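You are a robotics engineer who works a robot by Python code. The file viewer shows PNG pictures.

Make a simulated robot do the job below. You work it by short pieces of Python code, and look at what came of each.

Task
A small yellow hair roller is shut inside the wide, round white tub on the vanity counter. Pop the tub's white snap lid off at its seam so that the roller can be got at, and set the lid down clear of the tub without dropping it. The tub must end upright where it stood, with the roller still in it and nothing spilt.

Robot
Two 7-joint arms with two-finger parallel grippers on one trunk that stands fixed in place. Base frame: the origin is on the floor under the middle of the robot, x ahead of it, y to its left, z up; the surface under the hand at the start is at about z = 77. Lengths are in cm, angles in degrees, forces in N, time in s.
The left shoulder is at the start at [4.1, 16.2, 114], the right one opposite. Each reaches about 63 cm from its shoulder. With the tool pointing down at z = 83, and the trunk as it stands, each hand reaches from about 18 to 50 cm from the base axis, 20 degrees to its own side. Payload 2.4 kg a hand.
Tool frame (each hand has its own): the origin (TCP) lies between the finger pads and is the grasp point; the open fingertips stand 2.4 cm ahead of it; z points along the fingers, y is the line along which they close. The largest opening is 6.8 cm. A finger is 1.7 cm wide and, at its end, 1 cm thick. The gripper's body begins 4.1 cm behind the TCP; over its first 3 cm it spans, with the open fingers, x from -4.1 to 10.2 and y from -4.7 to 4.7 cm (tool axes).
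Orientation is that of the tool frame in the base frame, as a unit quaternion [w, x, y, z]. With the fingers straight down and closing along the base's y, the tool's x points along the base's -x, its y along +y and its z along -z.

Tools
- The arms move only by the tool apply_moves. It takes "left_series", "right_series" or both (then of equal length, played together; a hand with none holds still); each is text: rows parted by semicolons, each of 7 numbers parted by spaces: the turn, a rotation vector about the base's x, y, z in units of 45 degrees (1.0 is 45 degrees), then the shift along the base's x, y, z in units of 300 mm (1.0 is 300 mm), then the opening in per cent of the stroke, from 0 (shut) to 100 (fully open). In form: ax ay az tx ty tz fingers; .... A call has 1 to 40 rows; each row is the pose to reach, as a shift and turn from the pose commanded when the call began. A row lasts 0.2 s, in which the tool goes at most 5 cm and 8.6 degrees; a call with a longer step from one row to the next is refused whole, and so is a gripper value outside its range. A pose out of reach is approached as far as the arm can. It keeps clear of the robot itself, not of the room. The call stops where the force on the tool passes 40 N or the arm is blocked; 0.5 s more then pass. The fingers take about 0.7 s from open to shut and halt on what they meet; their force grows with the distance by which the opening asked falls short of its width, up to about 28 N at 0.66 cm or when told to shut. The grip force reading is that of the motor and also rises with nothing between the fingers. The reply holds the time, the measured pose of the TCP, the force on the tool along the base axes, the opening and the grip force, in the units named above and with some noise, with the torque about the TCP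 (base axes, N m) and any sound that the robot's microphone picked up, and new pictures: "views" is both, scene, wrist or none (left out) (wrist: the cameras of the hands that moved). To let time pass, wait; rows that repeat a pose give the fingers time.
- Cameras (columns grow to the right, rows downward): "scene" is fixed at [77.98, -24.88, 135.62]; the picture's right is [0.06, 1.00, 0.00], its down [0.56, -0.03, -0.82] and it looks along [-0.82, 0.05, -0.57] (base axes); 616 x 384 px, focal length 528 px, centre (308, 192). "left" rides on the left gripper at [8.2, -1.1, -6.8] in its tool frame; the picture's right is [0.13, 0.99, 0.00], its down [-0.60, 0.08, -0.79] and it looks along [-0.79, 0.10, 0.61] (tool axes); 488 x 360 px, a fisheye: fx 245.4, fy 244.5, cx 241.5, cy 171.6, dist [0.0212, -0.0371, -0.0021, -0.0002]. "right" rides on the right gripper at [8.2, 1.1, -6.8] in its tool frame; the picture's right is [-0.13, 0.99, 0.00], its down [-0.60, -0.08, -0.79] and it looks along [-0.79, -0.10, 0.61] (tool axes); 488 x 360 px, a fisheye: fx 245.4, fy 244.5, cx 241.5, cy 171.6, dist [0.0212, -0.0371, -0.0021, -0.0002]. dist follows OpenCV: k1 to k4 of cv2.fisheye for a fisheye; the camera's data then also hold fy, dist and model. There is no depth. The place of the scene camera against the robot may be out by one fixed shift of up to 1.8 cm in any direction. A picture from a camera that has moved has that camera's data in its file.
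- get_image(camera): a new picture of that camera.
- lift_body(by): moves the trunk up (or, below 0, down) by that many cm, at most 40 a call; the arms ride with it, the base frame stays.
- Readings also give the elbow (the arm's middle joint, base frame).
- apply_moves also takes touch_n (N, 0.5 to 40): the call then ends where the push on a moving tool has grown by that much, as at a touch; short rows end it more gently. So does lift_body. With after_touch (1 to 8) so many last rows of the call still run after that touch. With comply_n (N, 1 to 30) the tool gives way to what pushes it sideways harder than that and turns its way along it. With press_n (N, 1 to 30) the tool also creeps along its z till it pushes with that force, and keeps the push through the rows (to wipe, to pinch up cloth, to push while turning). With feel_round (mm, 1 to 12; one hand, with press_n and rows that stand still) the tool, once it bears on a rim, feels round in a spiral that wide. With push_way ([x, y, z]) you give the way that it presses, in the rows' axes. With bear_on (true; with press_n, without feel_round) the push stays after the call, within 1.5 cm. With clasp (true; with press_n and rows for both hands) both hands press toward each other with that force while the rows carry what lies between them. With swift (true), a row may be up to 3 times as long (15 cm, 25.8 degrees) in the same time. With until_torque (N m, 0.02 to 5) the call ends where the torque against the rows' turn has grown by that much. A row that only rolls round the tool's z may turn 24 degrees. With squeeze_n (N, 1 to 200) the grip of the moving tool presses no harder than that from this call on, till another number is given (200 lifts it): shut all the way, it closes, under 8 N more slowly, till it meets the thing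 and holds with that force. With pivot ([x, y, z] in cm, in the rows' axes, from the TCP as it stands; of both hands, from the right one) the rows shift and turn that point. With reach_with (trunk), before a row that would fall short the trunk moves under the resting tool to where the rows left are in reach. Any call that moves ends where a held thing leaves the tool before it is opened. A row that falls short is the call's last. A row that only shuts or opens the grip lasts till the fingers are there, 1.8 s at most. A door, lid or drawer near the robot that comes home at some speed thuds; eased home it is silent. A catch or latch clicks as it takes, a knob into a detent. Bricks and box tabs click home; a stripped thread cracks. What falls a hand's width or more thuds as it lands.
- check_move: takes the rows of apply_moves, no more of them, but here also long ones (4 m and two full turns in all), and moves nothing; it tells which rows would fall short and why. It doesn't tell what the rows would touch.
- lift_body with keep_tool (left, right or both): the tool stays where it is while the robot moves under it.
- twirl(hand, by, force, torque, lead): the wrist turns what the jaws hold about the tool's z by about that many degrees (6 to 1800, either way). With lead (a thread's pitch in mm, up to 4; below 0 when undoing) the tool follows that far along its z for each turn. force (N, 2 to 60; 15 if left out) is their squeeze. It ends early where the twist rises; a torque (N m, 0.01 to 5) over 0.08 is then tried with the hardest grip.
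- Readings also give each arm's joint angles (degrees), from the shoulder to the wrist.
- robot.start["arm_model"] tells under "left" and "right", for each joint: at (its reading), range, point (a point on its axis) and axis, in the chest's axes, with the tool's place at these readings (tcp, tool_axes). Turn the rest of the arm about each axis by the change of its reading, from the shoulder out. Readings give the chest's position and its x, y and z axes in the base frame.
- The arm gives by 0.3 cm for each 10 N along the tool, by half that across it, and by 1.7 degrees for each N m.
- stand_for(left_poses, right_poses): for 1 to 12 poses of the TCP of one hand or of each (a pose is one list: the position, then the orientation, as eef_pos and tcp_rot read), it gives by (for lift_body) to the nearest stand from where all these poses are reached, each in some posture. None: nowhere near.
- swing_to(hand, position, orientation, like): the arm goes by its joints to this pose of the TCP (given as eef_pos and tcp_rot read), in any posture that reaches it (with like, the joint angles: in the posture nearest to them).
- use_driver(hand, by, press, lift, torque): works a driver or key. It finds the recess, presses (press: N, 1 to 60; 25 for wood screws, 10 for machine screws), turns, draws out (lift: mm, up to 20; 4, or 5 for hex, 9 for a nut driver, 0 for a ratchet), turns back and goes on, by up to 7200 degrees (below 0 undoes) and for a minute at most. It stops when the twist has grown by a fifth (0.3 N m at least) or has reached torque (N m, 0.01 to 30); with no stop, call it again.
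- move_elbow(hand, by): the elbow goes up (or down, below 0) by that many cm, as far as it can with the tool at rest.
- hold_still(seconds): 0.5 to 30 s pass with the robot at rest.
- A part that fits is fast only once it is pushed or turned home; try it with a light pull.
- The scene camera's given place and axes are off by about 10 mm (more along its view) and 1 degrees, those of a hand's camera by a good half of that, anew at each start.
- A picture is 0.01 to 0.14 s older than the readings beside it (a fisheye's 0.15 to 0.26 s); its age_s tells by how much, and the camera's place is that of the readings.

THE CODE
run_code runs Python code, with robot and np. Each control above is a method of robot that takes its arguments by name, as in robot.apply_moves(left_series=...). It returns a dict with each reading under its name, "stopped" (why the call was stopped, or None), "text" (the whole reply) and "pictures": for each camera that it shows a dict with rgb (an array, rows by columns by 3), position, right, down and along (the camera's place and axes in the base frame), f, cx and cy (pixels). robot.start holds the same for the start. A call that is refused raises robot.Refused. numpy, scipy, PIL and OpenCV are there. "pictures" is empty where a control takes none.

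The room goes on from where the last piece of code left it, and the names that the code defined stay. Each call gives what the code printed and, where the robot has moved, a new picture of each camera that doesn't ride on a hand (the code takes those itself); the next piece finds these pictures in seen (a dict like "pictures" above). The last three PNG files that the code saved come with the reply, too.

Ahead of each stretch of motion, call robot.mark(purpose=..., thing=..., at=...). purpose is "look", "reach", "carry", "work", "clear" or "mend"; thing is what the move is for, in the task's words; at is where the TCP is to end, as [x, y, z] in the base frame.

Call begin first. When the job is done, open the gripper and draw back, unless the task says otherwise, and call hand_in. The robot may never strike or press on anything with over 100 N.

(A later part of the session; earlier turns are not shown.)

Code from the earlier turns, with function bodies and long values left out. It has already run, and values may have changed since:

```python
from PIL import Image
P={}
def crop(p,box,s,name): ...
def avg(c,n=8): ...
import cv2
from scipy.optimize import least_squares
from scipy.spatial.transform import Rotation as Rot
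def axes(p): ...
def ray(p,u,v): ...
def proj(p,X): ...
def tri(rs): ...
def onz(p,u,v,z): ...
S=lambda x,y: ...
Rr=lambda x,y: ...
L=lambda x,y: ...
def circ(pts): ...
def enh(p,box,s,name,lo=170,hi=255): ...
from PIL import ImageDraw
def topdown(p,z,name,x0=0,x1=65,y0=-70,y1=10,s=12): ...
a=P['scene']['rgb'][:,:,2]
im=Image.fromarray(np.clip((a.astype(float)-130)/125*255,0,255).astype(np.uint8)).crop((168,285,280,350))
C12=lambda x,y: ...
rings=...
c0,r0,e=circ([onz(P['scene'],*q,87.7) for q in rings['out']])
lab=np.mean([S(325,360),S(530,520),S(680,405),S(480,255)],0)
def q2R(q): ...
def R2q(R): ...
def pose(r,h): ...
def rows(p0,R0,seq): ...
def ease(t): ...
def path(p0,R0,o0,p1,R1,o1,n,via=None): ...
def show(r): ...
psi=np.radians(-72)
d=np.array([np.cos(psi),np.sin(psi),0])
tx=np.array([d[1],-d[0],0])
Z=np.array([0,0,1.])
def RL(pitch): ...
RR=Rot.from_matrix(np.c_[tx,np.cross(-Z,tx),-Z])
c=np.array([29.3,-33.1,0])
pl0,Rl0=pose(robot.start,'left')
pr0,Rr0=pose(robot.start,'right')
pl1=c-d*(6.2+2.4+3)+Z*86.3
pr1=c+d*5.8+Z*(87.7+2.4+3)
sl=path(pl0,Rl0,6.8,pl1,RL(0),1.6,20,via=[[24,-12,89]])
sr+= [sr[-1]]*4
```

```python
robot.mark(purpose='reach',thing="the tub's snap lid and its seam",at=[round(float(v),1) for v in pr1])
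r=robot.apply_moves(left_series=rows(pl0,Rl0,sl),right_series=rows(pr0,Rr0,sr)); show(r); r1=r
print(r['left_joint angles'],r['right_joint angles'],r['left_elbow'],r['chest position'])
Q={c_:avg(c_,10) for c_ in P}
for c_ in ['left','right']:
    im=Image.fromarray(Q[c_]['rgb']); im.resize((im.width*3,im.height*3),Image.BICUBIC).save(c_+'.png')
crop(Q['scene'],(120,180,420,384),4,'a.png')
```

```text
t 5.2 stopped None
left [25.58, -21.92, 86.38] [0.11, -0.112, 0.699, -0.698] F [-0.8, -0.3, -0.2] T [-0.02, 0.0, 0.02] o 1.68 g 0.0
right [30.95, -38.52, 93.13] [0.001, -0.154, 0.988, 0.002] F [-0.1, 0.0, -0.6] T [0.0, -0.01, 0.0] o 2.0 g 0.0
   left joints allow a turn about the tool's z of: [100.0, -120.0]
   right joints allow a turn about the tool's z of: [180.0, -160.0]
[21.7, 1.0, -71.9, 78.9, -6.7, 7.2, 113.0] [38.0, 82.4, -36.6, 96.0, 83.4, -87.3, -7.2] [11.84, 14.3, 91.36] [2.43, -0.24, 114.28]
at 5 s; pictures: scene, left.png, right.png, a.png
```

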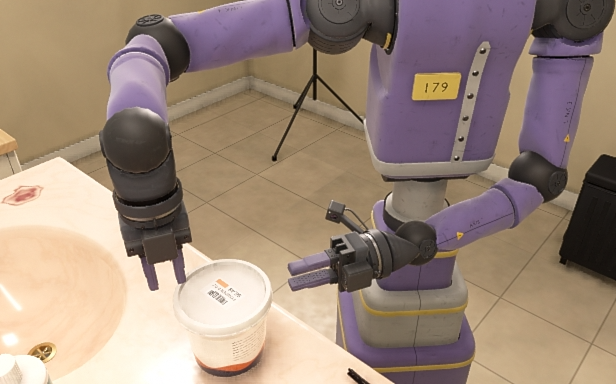

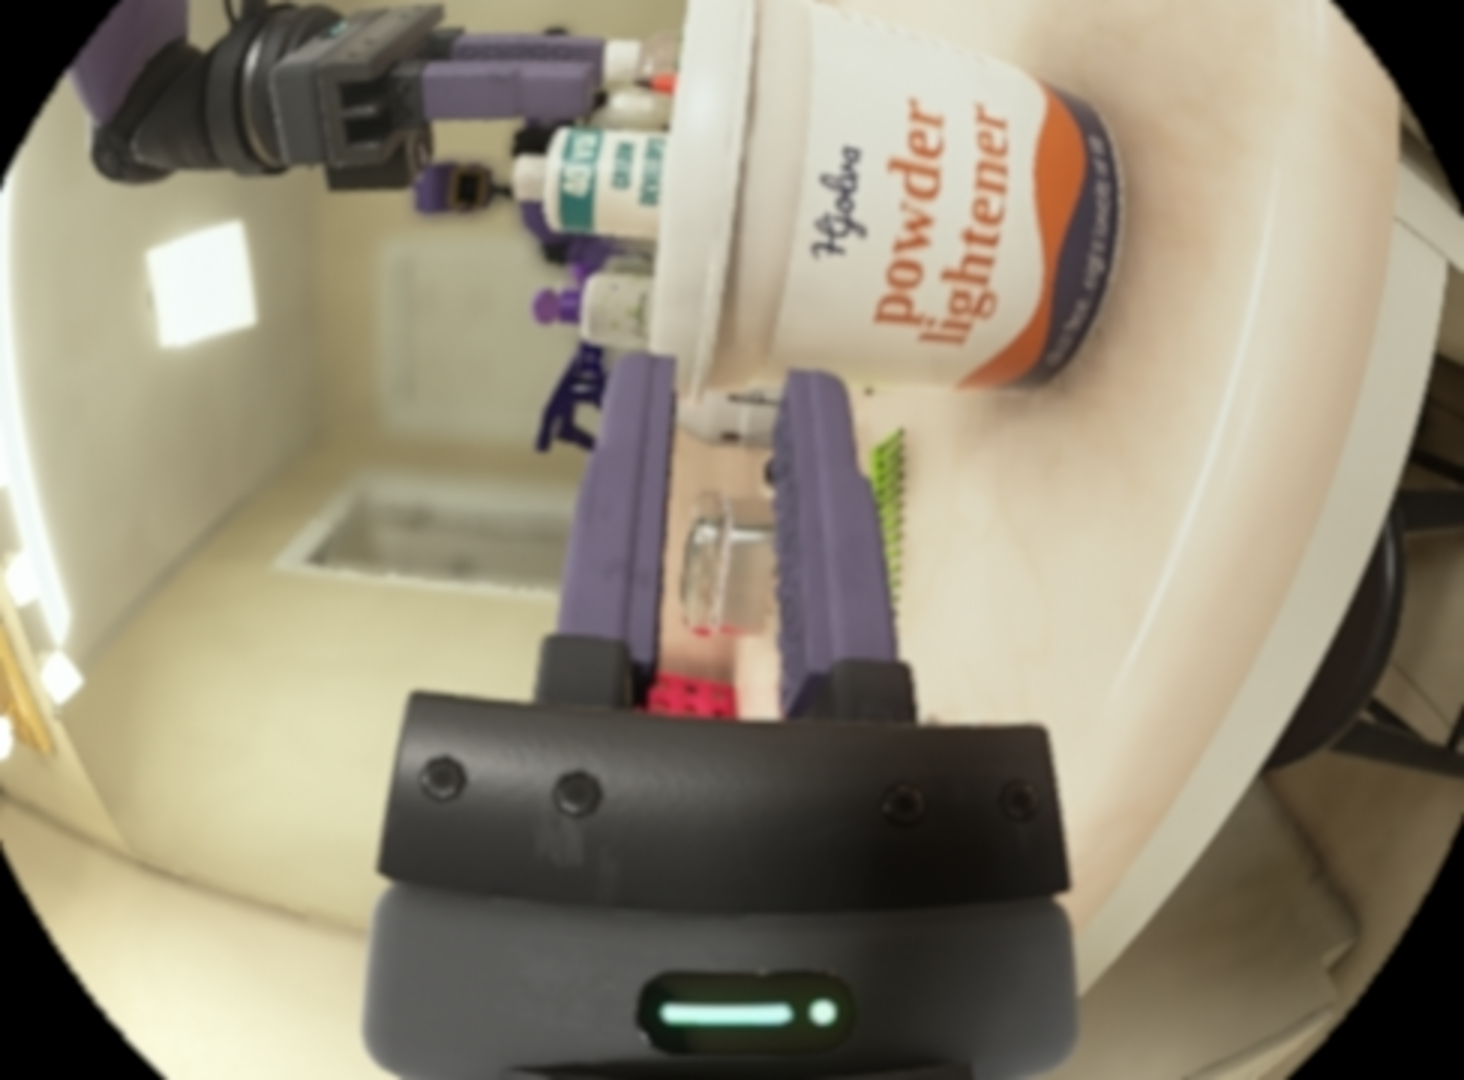

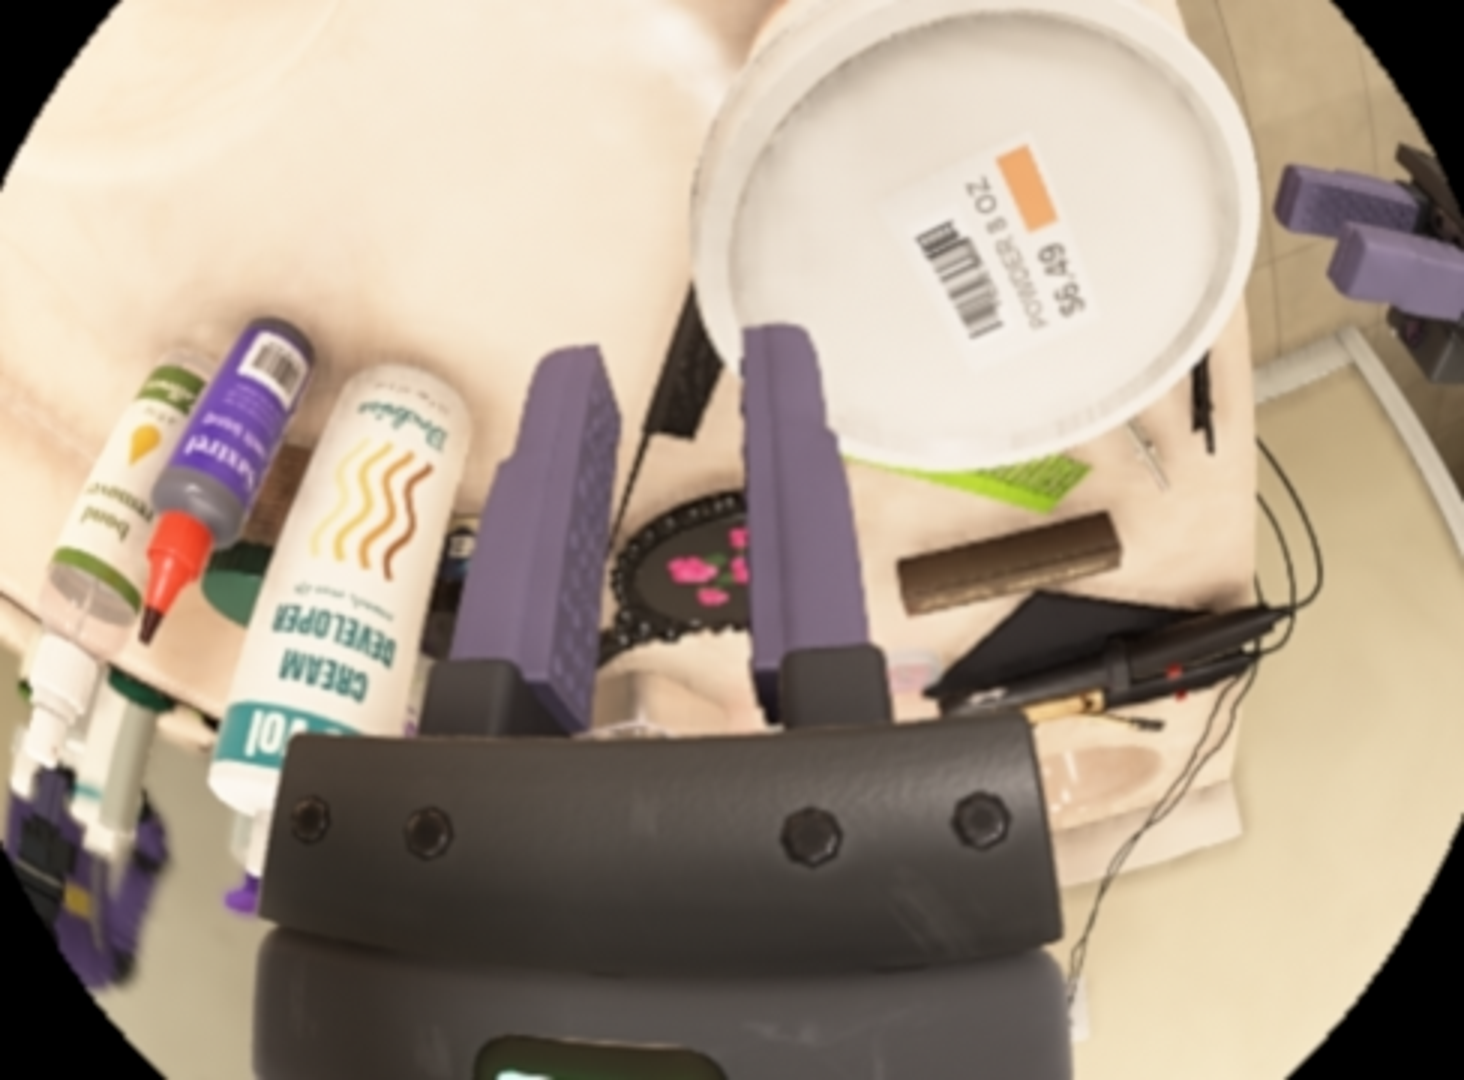

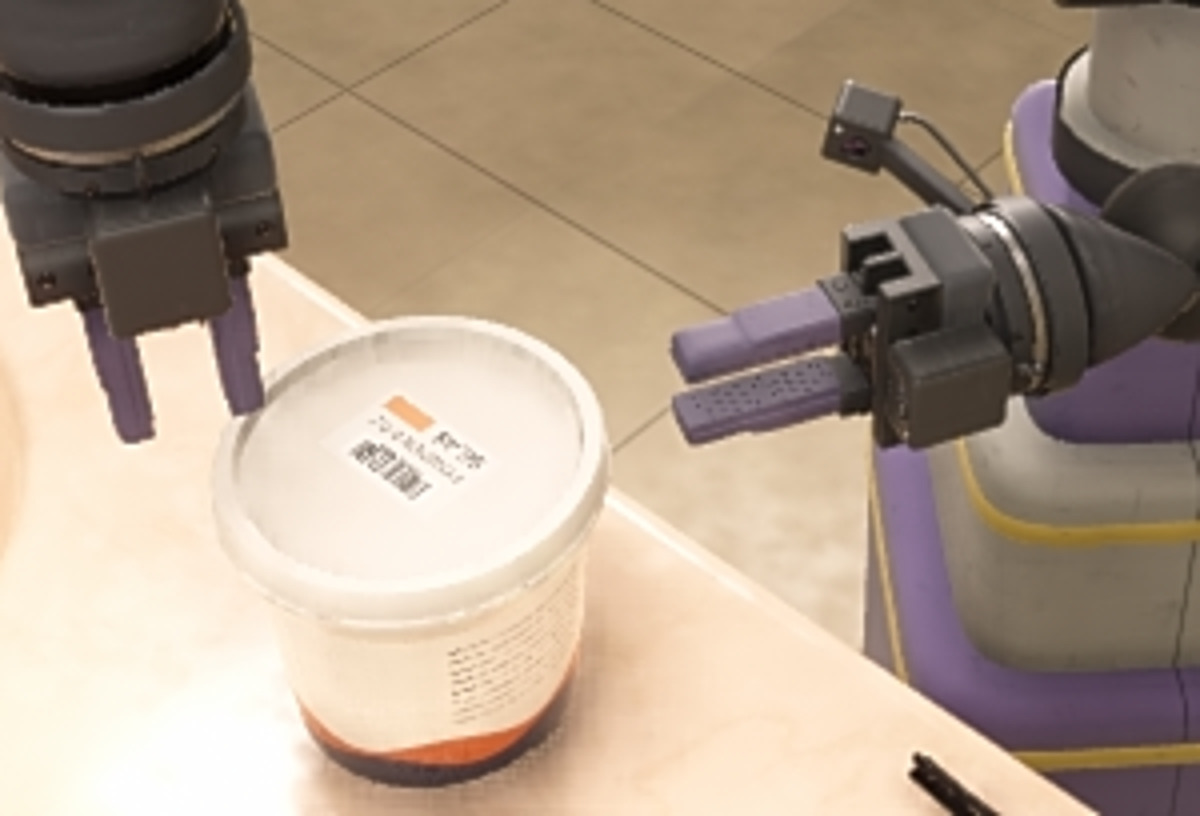

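```python
def virt(p,target,f=1800,W=1400,H=900,up=Z,lo=0,hi=255,name=None,level=False):
    o=np.array(p['position']); a=np.array(target)-o
    if level: a[2]=0
    a/=np.linalg.norm(a); rt=np.cross(a,up); rt/=np.linalg.norm(rt); dn=np.cross(a,rt)
    U,V=np.meshgrid(np.arange(W),np.arange(H)); D=a+((U.ravel()-W/2)/f)[:,None]*rt+((V.ravel()-H/2)/f)[:,None]*dn
    uv=proj(p,o+D).astype(np.float32)
    im=cv2.remap(p['rgb'],uv[:,0].reshape(H,W),uv[:,1].reshape(H,W),cv2.INTER_CUBIC)
    im=(np.clip((im.astype(float)-lo)/(hi-lo),0,1)*255).astype(np.uint8)
    if name: Image.fromarray(im).save(name)
    return dict(rgb=im,position=o,right=rt,down=dn,along=a,f=f,cx=W/2,cy=H/2)
V1=virt(Q['left'],c+Z*87,f=1500,lo=90,hi=240,name='a.png',level=True); print(V1['position'])
enh(Q['left'],(195,80,295,160),12,'b.png',60,240)
crop(Q['right'],(160,0,488,170),4,'c.png')
```

```text
[ 15.64 -18.05  87.41]
at 5 s; pictures: a.png, b.png, c.png
```

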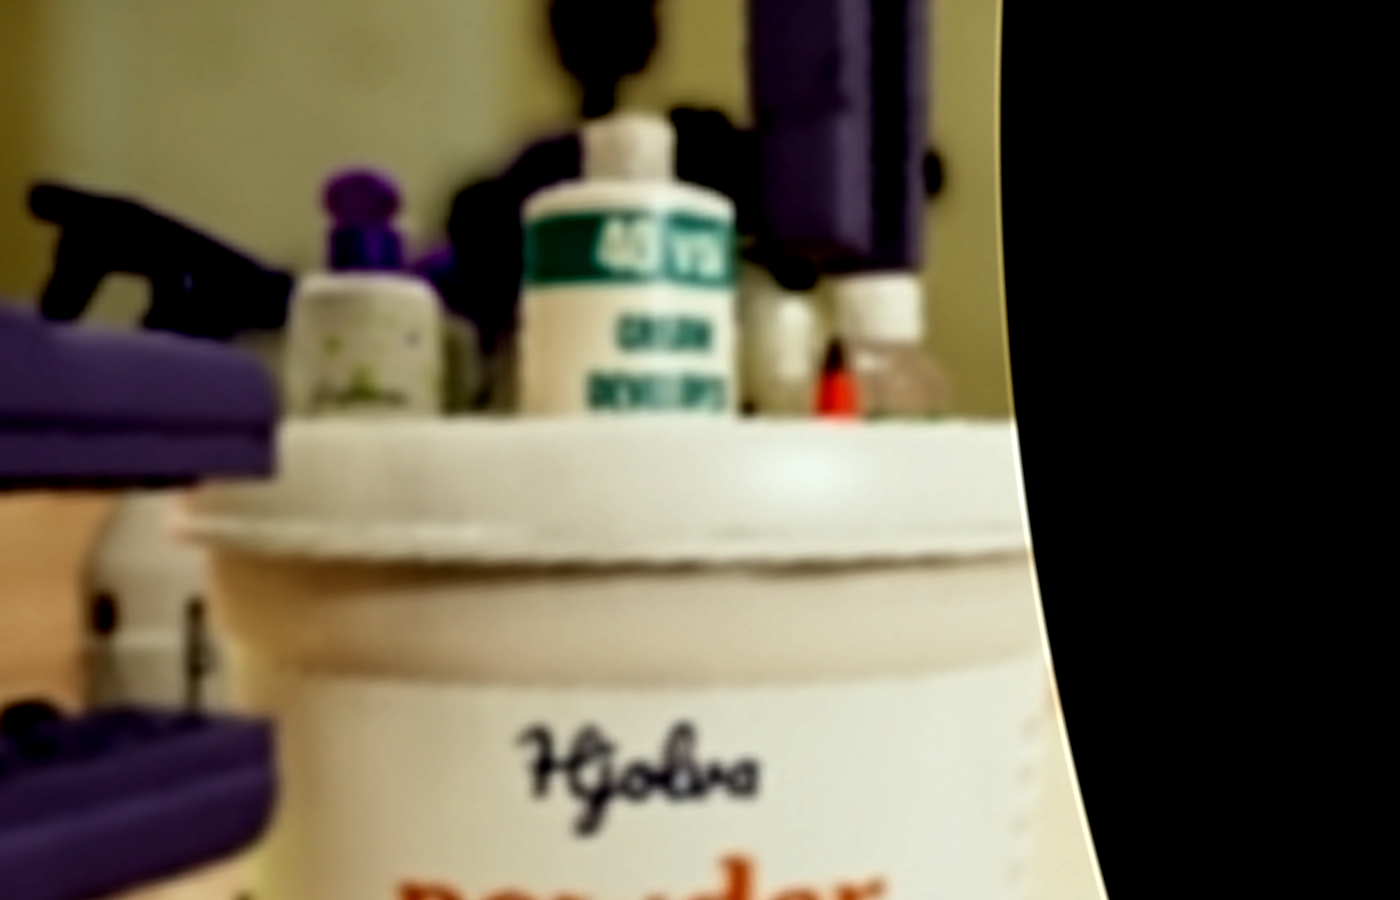

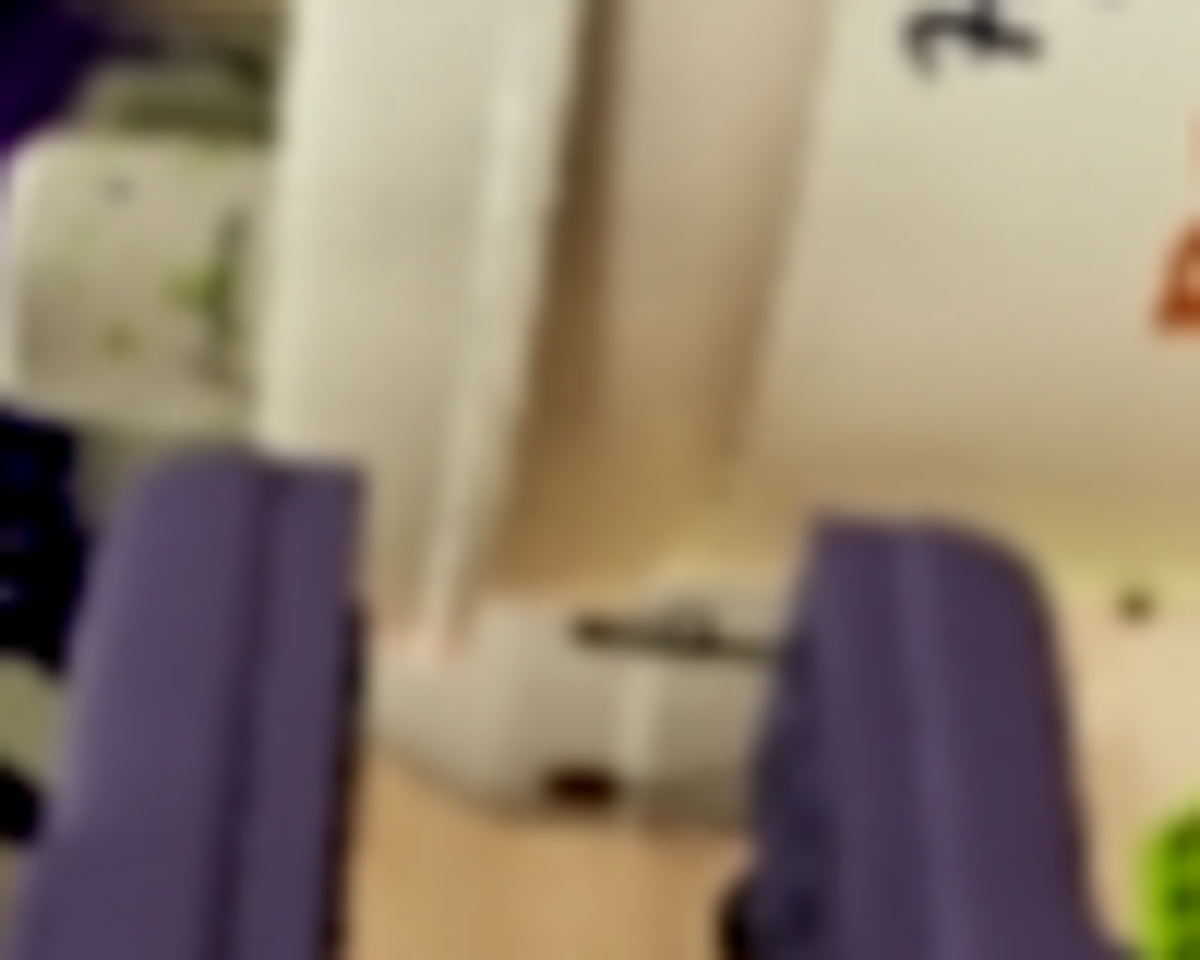

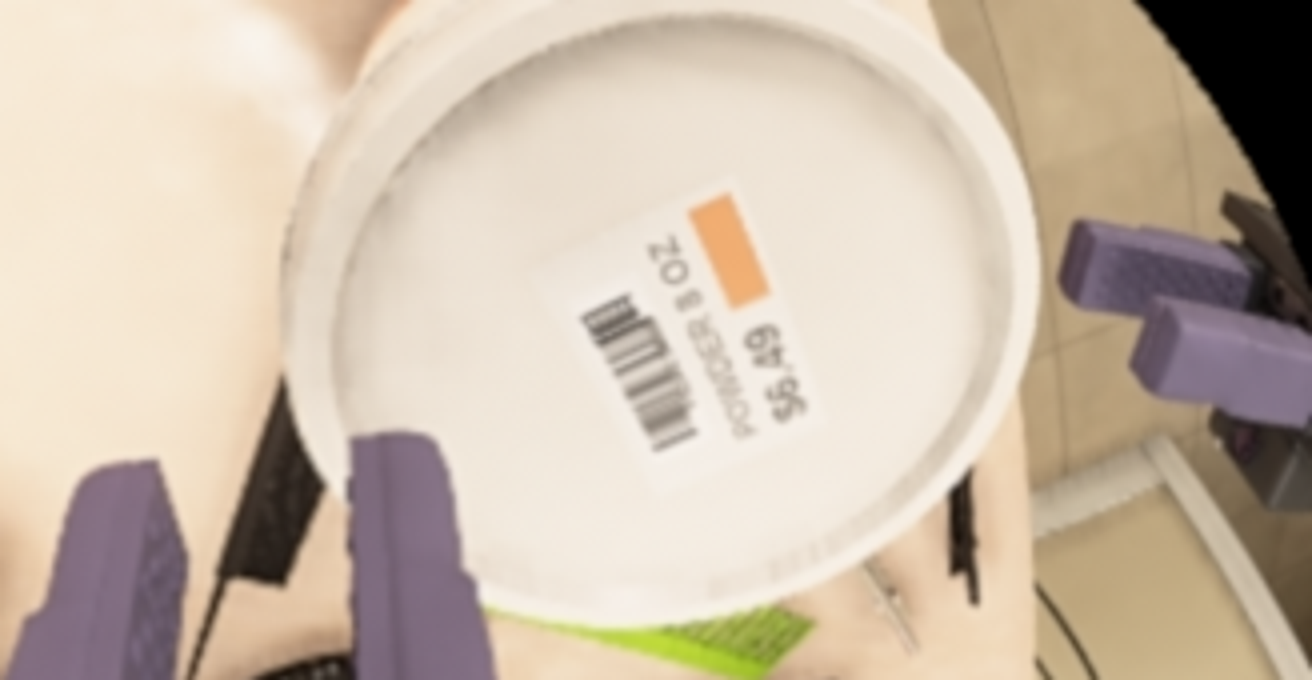

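```python
def sheet(items,name,s=8):
    ims=[]
    for p,box in items:
        a=(255*(p['rgb']/255.)**0.7).astype(np.uint8)
        im=Image.fromarray(a).crop(box); im=im.resize((im.width*s,im.height*s),Image.BICUBIC); ims.append(im)
    W=sum(i.width for i in ims);H=max(i.height for i in ims); o=Image.new('RGB',(W,H)); x=0
    for i in ims: o.paste(i,(x,0)); x+=i.width
    o.save(name)
sheet([(P['left'],(100,100,380,290))],'a.png',5)
sheet([(P['right'],(80,90,380,290))],'b.png',5)
sheet([(Q['scene'],(135,250,195,300)),(Q['scene'],(280,250,340,300))],'c.png',12)
```

```text
at 5 s; pictures: a.png, b.png, c.png
```

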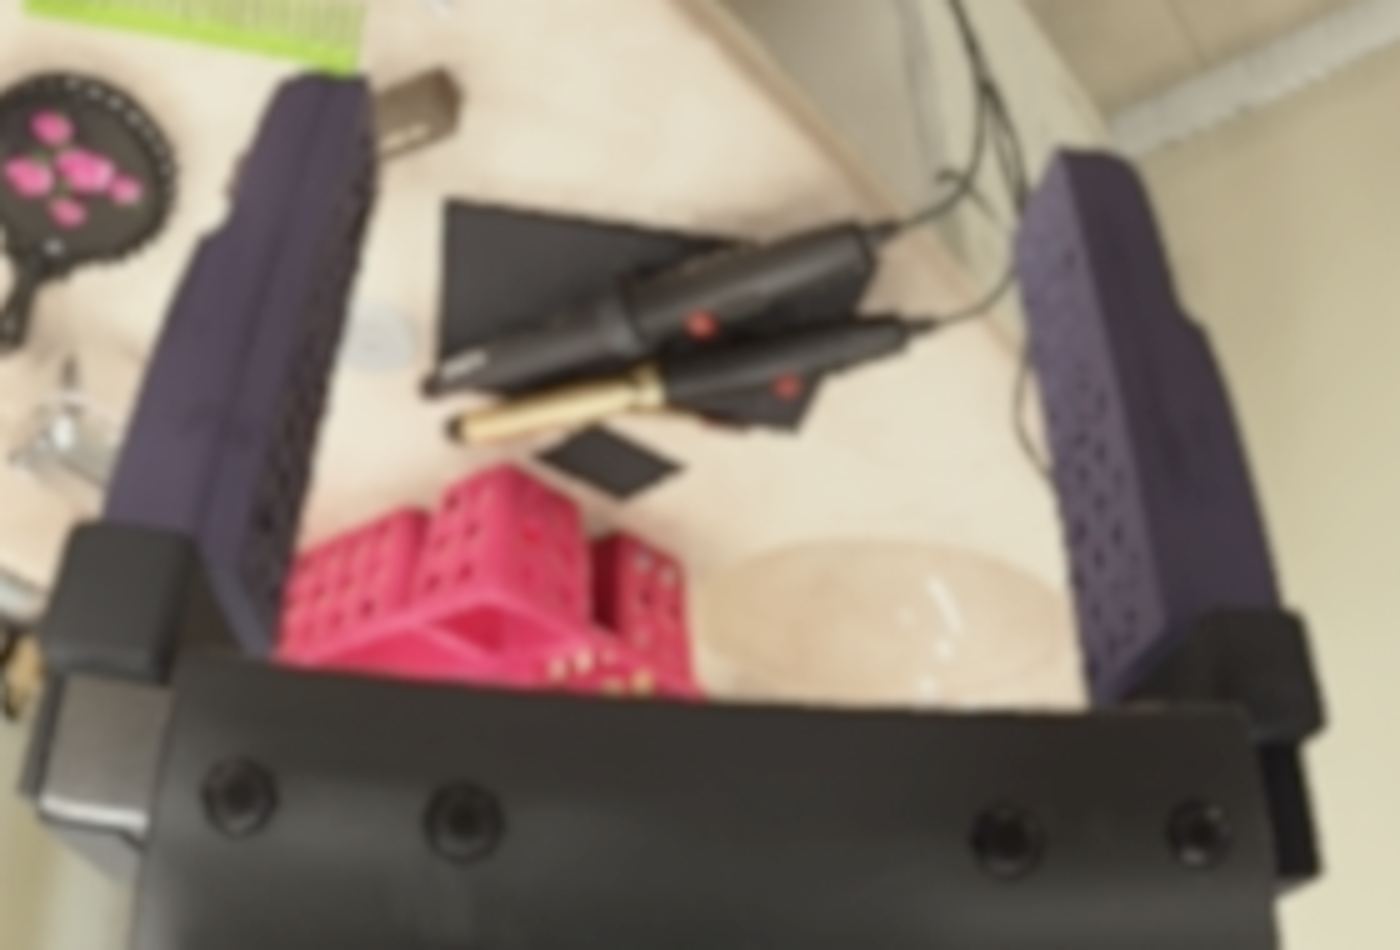

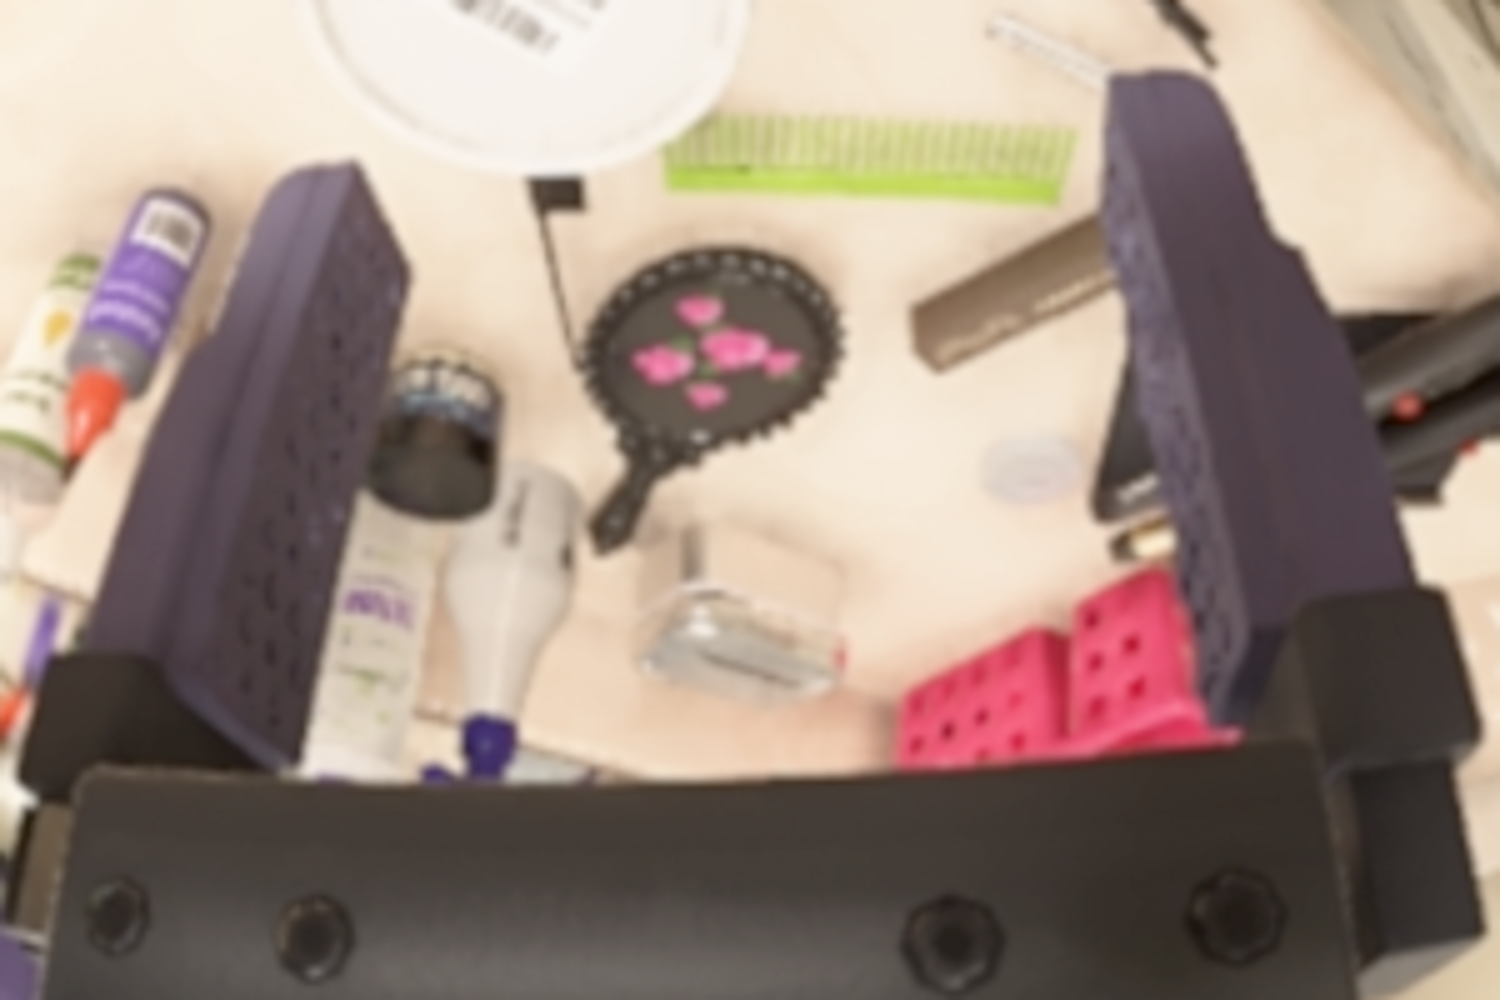

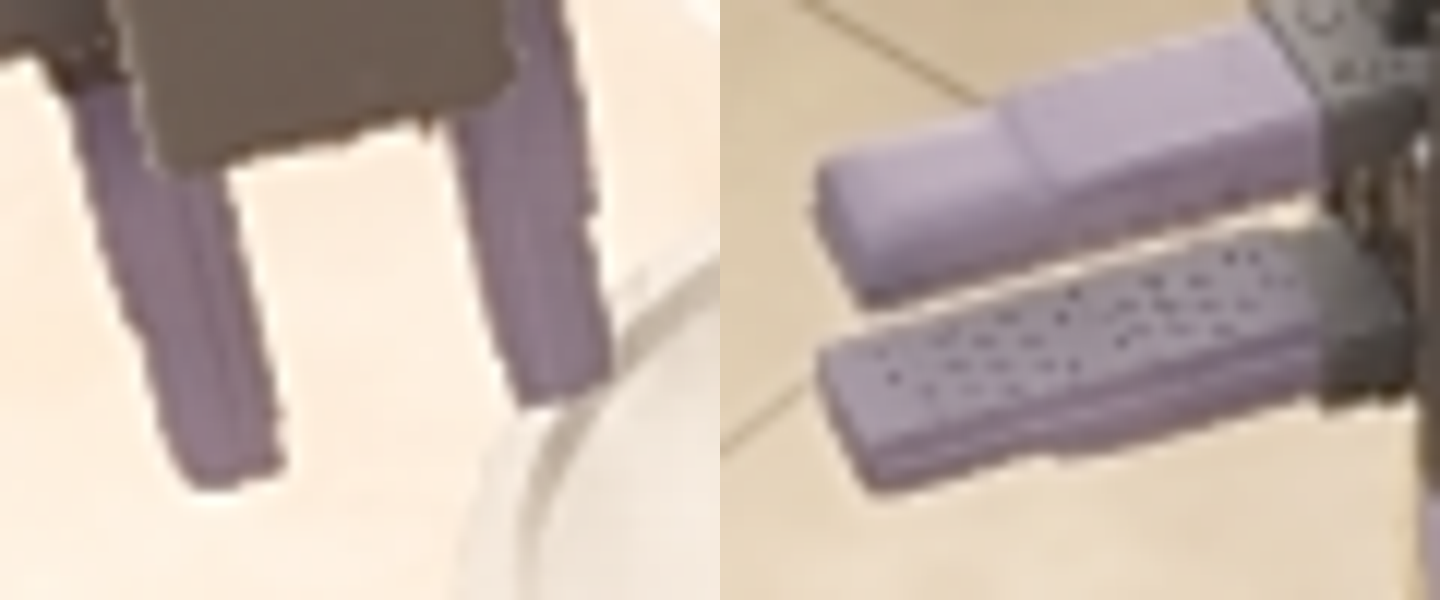

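```python
def cr(x0,y0,s): return lambda x,y:(x0+x/s-.5,y0+y/s-.5)
PL5=cr(100,100,5);PR5=cr(80,90,5);QS1=cr(135,250,12);QS2=cr(220,250,12);F3=cr(0,0,3);QR4=cr(160,0,4);QL12=cr(195,80,12);SA=cr(215,0,6);SB=cr(400,0,6);F2=cr(0,0,2)
states=[robot.start,r1]; pics=[P,Q]
def fixcam(p,cam,st,e):
    p=dict(p)
    Rt=Rot.identity() if cam=='scene' else pose(st,cam)[1]
    dR=Rot.from_rotvec(Rt.apply(np.radians(e[3:6])))
    p['position']=np.array(p['position'])+Rt.apply(e[:3])
    for k in('right','down','along'): p[k]=dR.apply(p[k])
    return p
# finger corners: (state,cam,hand,sx,sy,uv)
FO=[(0,'left','left',1,-1,PL5(366,78)),(0,'left','left',1,1,PL5(1060,148)),(0,'left','left',-1,1,PL5(1015,235)),
(0,'right','right',1,-1,PR5(355,160)),(0,'right','right',-1,-1,PR5(412,272)),(0,'right','right',1,1,PR5(1110,73)),
(1,'left','left',1,-1,QL12(366,464)),(1,'left','left',1,1,QL12(812,512)),
(1,'right','right',1,-1,QR4(158,459)),(1,'right','right',-1,-1,QR4(189,556)),(1,'right','right',1,1,QR4(349,436)),
(0,'scene','right',-1,-1,SA(203,821)),(0,'scene','right',-1,1,SA(559,809)),(0,'scene','left',-1,-1,SB(158,628)),(0,'scene','left',-1,1,SB(522,613)),
(1,'scene','right',-1,-1,QS1(286,472)),(1,'scene','right',-1,1,QS1(518,411)),
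(1,'scene','left',-1,-1,QS2(868,311)),(1,'scene','left',1,1,QS2(816,352)),(1,'scene','left',-1,1,QS2(868,445)),
(1,'right','left',1,1,QR4(1085,219)),(1,'right','left',-1,1,QR4(1078,305)),(1,'right','left',-1,-1,QR4(1129,362))]
BO={'left':[PL5(240,795),PL5(464,821),PL5(1008,841),PL5(1198,832)],'right':[PR5(118,915),PR5(315,938),PR5(953,944),PR5(1236,915)]}
V2Q=lambda x,y:tuple(proj(Q['left'],V1['position']+ray(V1,x,y)[1]*10)[0])
PT=[[(0,'scene',S(498,307)),(0,'right',Rr(427,504)),(0,'left',L(345,510)),(1,'right',QR4(729,252))],
[(0,'scene',S(460,420)),(0,'right',Rr(447,630)),(0,'left',L(362,632)),(1,'right',QR4(640,374))],
[(0,'right',PR5(700,310)),(0,'left',PL5(52,127))],[(0,'right',PR5(706,397)),(0,'left',PL5(68,212))],
[(0,'right',PR5(662,364)),(0,'left',PL5(30,177)),(1,'right',F3(692,571))],
[(0,'right',PR5(1408,405)),(0,'left',PL5(702,324)),(1,'right',F3(1174,672))],
[(0,'right',F2(588,140)),(0,'left',F2(337,115)),(0,'scene',F2(698,742))],
[(0,'right',PR5(1058,206)),(1,'right',QR4(768,676))],
[(1,'right',F3(146,640)),(1,'left',V2Q(838,340)),(0,'right',PR5(70,478))]]
RG={'in':[(0,'scene',q) for q in rings['in']]+[(1,'right',QR4(*q)) for q in [(333,330),(365,210),(450,105),(560,38),(700,14),(820,35),(920,95),(990,190),(1013,290),(995,385),(935,480)]],
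'out':[(0,'scene',q) for q in rings['out']]+[(1,'right',QR4(*q)) for q in [(490,606),(620,627),(760,608),(860,562),(960,478),(1018,390)]]+[(0,'right',Rr(*q)) for q in [(140,690),(250,810),(400,872),(520,880),(690,835),(790,745)]]+[(1,'left',V2Q(*q)) for q in [(300,418),(480,418),(780,418),(950,421)]],
'lipb':[(1,'left',V2Q(*q)) for q in [(200,540),(300,556),(450,562),(620,565),(800,565),(950,553),(1020,545)]]+[(0,'scene',C12(*q)) for q in [(450,645),(620,662),(800,635),(950,575),(1100,462)]]+[(1,'right',QR4(*q)) for q in [(280,280),(300,190),(350,95)]],
'bandb':[(1,'left',V2Q(*q)) for q in [(240,648),(320,670),(450,682),(620,688),(800,685),(950,670),(1030,652)]],
'base':[(0,'scene',S(*q)) for q in [(300,960),(350,1010),(430,1042),(520,1053),(620,1040),(720,995),(790,925)]]+[(1,'left',F3(*q)) for q in [(1110,125),(1126,200),(1112,280),(1080,345)]]}
SIL=[('lipb',V2Q(172,528)),('bandb',V2Q(222,628))]
names=list(RG); th=np.linspace(0,2*np.pi,721)
def ringpts(cx,r,z): return np.c_[cx[0]+r*np.cos(th),cx[1]+r*np.sin(th),np.full(len(th),z)]
def sd(uv,q):
    i=np.argmin(((uv[:-1]-q)**2).sum(1)); t=uv[i+1]-uv[i]; t/=np.linalg.norm(t)+1e-9; w=np.array(q)-uv[i]; return t[0]*w[1]-t[1]*w[0]
def unpack(x):
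    E={k:x[6*i:6*i+6] for i,k in enumerate(['scene','left','right'])}
    return E,x[18:20],x[20:30].reshape(5,2),x[30:34],x[34:36],x[36:].reshape(-1,3)
def res(x,verbose=False):
    E,cx,RZ,B,FG,X=unpack(x); cams=[{k:fixcam(pics[s][k],k,states[s],E[k]) for k in E} for s in(0,1)]; o={}
    o['f']=np.concatenate([(proj(cams[s][cm],pose(states[s],h)[0]+pose(states[s],h)[1].apply([sx*FG[0],sy*states[s][h+'_opening']/2,FG[1]]))[0]-uv) for s,cm,h,sx,sy,uv in FO])/.6
    o['b']=np.concatenate([(proj(cams[0][h],pose(states[0],h)[0]+pose(states[0],h)[1].apply([[B[0],y,B[1]] for y in(-B[2],-B[3],B[3],B[2])]))-BO[h]).ravel() for h in BO])/.6
    o['p']=np.concatenate([proj(cams[s][cm],X[i])[0]-uv for i,pt in enumerate(PT) for s,cm,uv in pt])/.6
    for i,k in enumerate(names):
        cache={}; l=[]
        for s,cm,q in RG[k]:
            if (s,cm) not in cache:
                pts=ringpts(cx,*RZ[i])
                if (s,cm)==(1,'left'): pts=pts[120:410]
                cache[s,cm]=proj(cams[s][cm],pts)
            l.append(sd(cache[s,cm],q))
        o[k]=np.array(l)/.7
    l=[]
    for k,q in SIL:
        oo,dd=ray(cams[1]['left'],*q); t=((cx-oo[:2])@dd[:2])/(dd[:2]@dd[:2]); l.append((np.linalg.norm((oo+t*dd)[:2]-cx)-RZ[names.index(k)][0])/.05)
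    o['sil']=np.array(l)
    o['prior']=np.r_[E['scene']/[1,1,1,1,1,1],E['left']/[.4,.4,.4,.6,.6,.6],E['right']/[.4,.4,.4,.6,.6,.6],(RZ[0,1]-RZ[1,1])/.03,(FG-[.85,2.4])/.05]
    if verbose:
        for k in o: print(k,np.round(o[k],1))
    return np.concatenate(list(o.values()))
X0=[tri([ray(pics[s][cm],*uv) for s,cm,uv in pt])[0] for pt in PT]
x0=np.r_[np.zeros(18),29.3,-33.1,5.5,87.5,6.05,87.5,6.3,86.3,5.7,85.1,4.8,77,2,-4.5,2.9,1.7,.85,2.4,np.ravel(X0)]
sol=least_squares(res,x0,loss='soft_l1',max_nfev=40); res(sol.x,True)
E,cx,RZ,B,FG,X=unpack(sol.x); print(E,cx,dict(zip(names,RZ)),B,FG,X,sep='\n')
print(np.sqrt(np.diag(np.linalg.inv(sol.jac.T@sol.jac)))[18:30])
```

```text
f [ 2.8 -1.9 -0.9 -1.9 -1.   2.9  2.3 -0.5  2.2 -0.4 -0.6 -0.1  0.   0.2
 -4.2 -0.6 -0.4  0.3 -0.3  0.4 -4.9  1.1  1.6 -0.9 -0.2 -0.7  2.  -0.1
 -0.4  1.1  1.4  0.3 -1.8  1.2 -1.1  0.5 -0.1 -2.7 -0.6 -2.6  8.5  8.1
  3.2  0.1  1.1 -1.8]
b [ 0.1 -0.1  0.1 -0.1  0.4  0.2  1.   0.7  0.3  0.6  0.2  0.2 -0.1 -0.6
 -0.2 -0.4]
p [ 0.1  0.1 -0.4  0.4  0.3 -0.   0.1 -0.1 -0.   0.3 -1.  -0.1  0.3 -0.2
  0.3  0.2 -0.   0.1  0.  -0.1 -0.   0.   0.  -0.   0.3  0.1  0.  -0.8
 -0.2  0.3 -0.6 -0.2  0.5 -0.3  0.1  0.6 -0.5  0.5 -0.2 -0.6  0.5 -0.
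  0.1 -3.7 -0.2  1.  -0.2 -0.2 -0.3  1.1 -0.3 -0.3]
in [ 0.4  0.  -0.4  0.1 -0.4  0.7  0.1  0.2  0.3  1.1 -0.2 -0.1  0.1  0.7
  0.5 -1.2  0.7  0.9  0.8 -1.  -1.7 -2.1 -1.4  0.2  0.8  0.8]
out [ 0.7  0.5 -0.9 -0.9 -0.8 -0.5  0.1  0.3  0.6 -0.8 -0.1  0.9  0.7  0.9
 -0.4 -1.3 -1.   0.3  0.1  0.2  1.2  0.6  0.8  0.2 -0.4 -0.3 -0.4 -0.
  0.7  0.7  0.7]
lipb [-2.3 -0.3  0.1  0.5  0.9 -0.9 -1.8  2.   2.7  2.8  2.4  1.2  0.  -0.8
 -0.3]
bandb [-1.6 -0.5 -0.2  0.3  0.7  0.3  0. ]
base [ 0.9  0.9 -0.3 -0.7 -0.5 -0.4 -1.2  1.2  1.9  0.  -2.5]
sil [-1.3  0.2]
prior [-1.6  0.3 -0.6 -0.1 -0.7  0.1  0.6  0.3  0.2  1.  -1.   0.5 -2.4  1.1
  1.6 -0.9 -0.3 -0.4  0.5 -1.5 -1.8]
{'scene': array([-1.64,  0.31, -0.57, -0.15, -0.73,  0.05]), 'left': array([ 0.22,  0.11,  0.06,  0.61, -0.6 ,  0.31]), 'right': array([-0.98,  0.45,  0.64, -0.54, -0.17, -0.25])}
[ 29.8  -32.46]
{'in': array([ 5.31, 87.83]), 'out': array([ 5.84, 87.81]), 'lipb': array([ 6.01, 86.4 ]), 'bandb': array([ 5.35, 85.13]), 'base': array([ 4.76, 77.41])}
[ 1.98 -4.97  2.75  1.51]
[0.77 2.31]
[[ 28.05 -32.64  87.47]
 [ 30.4  -33.06  87.4 ]
 [ 51.64 -32.38  78.67]
 [ 57.81 -33.32  78.48]
 [ 55.28 -34.82  78.4 ]
 [ 58.62  -0.76  81.7 ]
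 [ 34.57 -16.93  77.37]
 [ 47.69 -17.22  77.76]
 [ 43.3  -54.2   91.19]]
[0.04 0.03 0.02 0.04 0.03 0.03 0.03 0.03 0.06 0.03 0.13 0.12]
at 5 s; pictures: none, as the robot has not moved
```

```python
FO=[f for f in FO if not (f[1]=='right' and f[2]=='left' and f[3]==-1 and f[4]==1)]
states=[dict(s) for s in states]
for s in states:
    for h in('left','right'): s[h+'_opening']+=0.13
sol=least_squares(res,sol.x,loss='soft_l1',max_nfev=40); res(sol.x,True)
E,cx,RZ,B,FG,X=unpack(sol.x); print(E,cx,dict(zip(names,RZ)),B,FG,X[:2],sep='\n')
def over(p,box,s,name,cx_=None,extra=None):
    im=crop(p,box,s,name); dr=ImageDraw.Draw(im)
    for r_,z_ in RZ:
        for u,v in (proj(p,ringpts(cx if cx_ is None else cx_,r_,z_)[::8])+.5-box[:2])*s: dr.ellipse([u-1.5,v-1.5,u+1.5,v+1.5],fill=(255,0,0))
    if extra is not None:
        for u,v in (proj(p,extra)+.5-box[:2])*s: dr.ellipse([u-3,v-3,u+3,v+3],fill=(0,255,0))
    im.save(name)
def tips(st): return np.array([pose(st,h)[0]+pose(st,h)[1].apply([sx*.8,sy*st[h+'_opening']/2,2.35]) for h in('left','right') for sx in(-1,1) for sy in(-1,1)])
over(fixcam(Q['right'],'right',r1,E['right']),(160,0,488,170),4,'a.png',extra=tips(states[1]))
over(fixcam(Q['left'],'left',r1,E['left']),(170,0,400,160),6,'b.png',extra=tips(states[1]))
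over(fixcam(Q['scene'],'scene',r1,E['scene']),(135,245,320,384),7,'c.png',extra=tips(states[1]))
```

```text
f [ 1.7 -1.9 -0.  -1.7 -0.1  2.8  1.9 -0.3  1.7 -0.5  1.2 -0.1 -2.   0.1
 -2.3 -0.2 -1.8  0.5 -1.6  0.3 -2.2  0.9  0.6 -0.5  0.6 -0.4  0.5 -0.1
 -0.1  1.   0.6  1.  -0.7  1.4 -1.2  0.3 -0.2 -1.7 -0.7 -1.5  6.8  7.7
  0.8 -0.6]
b [ 0.2 -0.2  0.1 -0.2  0.3  0.1  0.8  0.7  0.3  0.5  0.2  0.1 -0.  -0.5
 -0.1 -0.2]
p [-0.  -0.2 -0.   0.4  0.5 -0.1 -0.  -0.1 -0.1  0.1 -0.6 -0.1  0.5 -0.3
  0.1  0.2 -0.   0.1  0.  -0.1 -0.   0.   0.  -0.   0.5  0.1 -0.1 -0.9
 -0.3  0.3 -0.4 -0.1  0.4 -0.3  0.   0.5 -0.4  0.4 -0.2 -0.6  0.5 -0.
  0.1 -3.7 -0.2  1.  -0.2 -0.3 -0.4  0.9 -0.1 -0.1]
in [ 0.2 -0.1 -0.3  0.2 -0.2  0.8  0.2  0.1  0.2  1.  -0.2 -0.1  0.1  0.7
  0.3 -1.3  0.6  0.8  0.8 -1.  -1.6 -1.9 -1.2  0.4  0.9  0.9]
out [ 0.6  0.3 -0.9 -0.8 -0.7 -0.4  0.2  0.2  0.4 -0.9 -0.2  0.9  0.7  0.9
 -0.6 -1.1 -0.8  0.4  0.2  0.3  1.3  1.   1.1  0.4 -0.3 -0.4 -0.8  0.1
  0.8  0.8  0.8]
lipb [-2.3 -0.3  0.1  0.5  0.9 -0.9 -1.9  2.   2.7  2.8  2.4  1.1  0.1 -0.8
 -0.4]
bandb [-1.6 -0.5 -0.2  0.3  0.7  0.3  0.1]
base [ 1.3  1.  -0.4 -0.9 -0.8 -0.6 -1.2  1.8  2.1  0.1 -2.3]
sil [-1.3  0.2]
prior [-1.5  0.3 -0.7 -0.2 -0.5  0.   0.8  0.3 -0.   1.  -1.   0.5 -2.3  1.2
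  1.4 -0.8 -0.3 -0.3  0.5 -1.5 -1.5]
{'scene': array([-1.47,  0.3 , -0.74, -0.19, -0.51,  0.01]), 'left': array([ 0.31,  0.1 , -0.  ,  0.61, -0.63,  0.29]), 'right': array([-0.91,  0.47,  0.58, -0.48, -0.19, -0.19])}
[ 29.76 -32.47]
{'in': array([ 5.33, 87.84]), 'out': array([ 5.86, 87.83]), 'lipb': array([ 6.02, 86.4 ]), 'bandb': array([ 5.36, 85.13]), 'base': array([ 4.69, 77.33])}
[ 2.02 -5.02  2.77  1.52]
[0.78 2.33]
[[ 28.   -32.66  87.5 ]
 [ 30.36 -33.08  87.43]]
at 5 s; pictures: a.png, b.png, c.png
```

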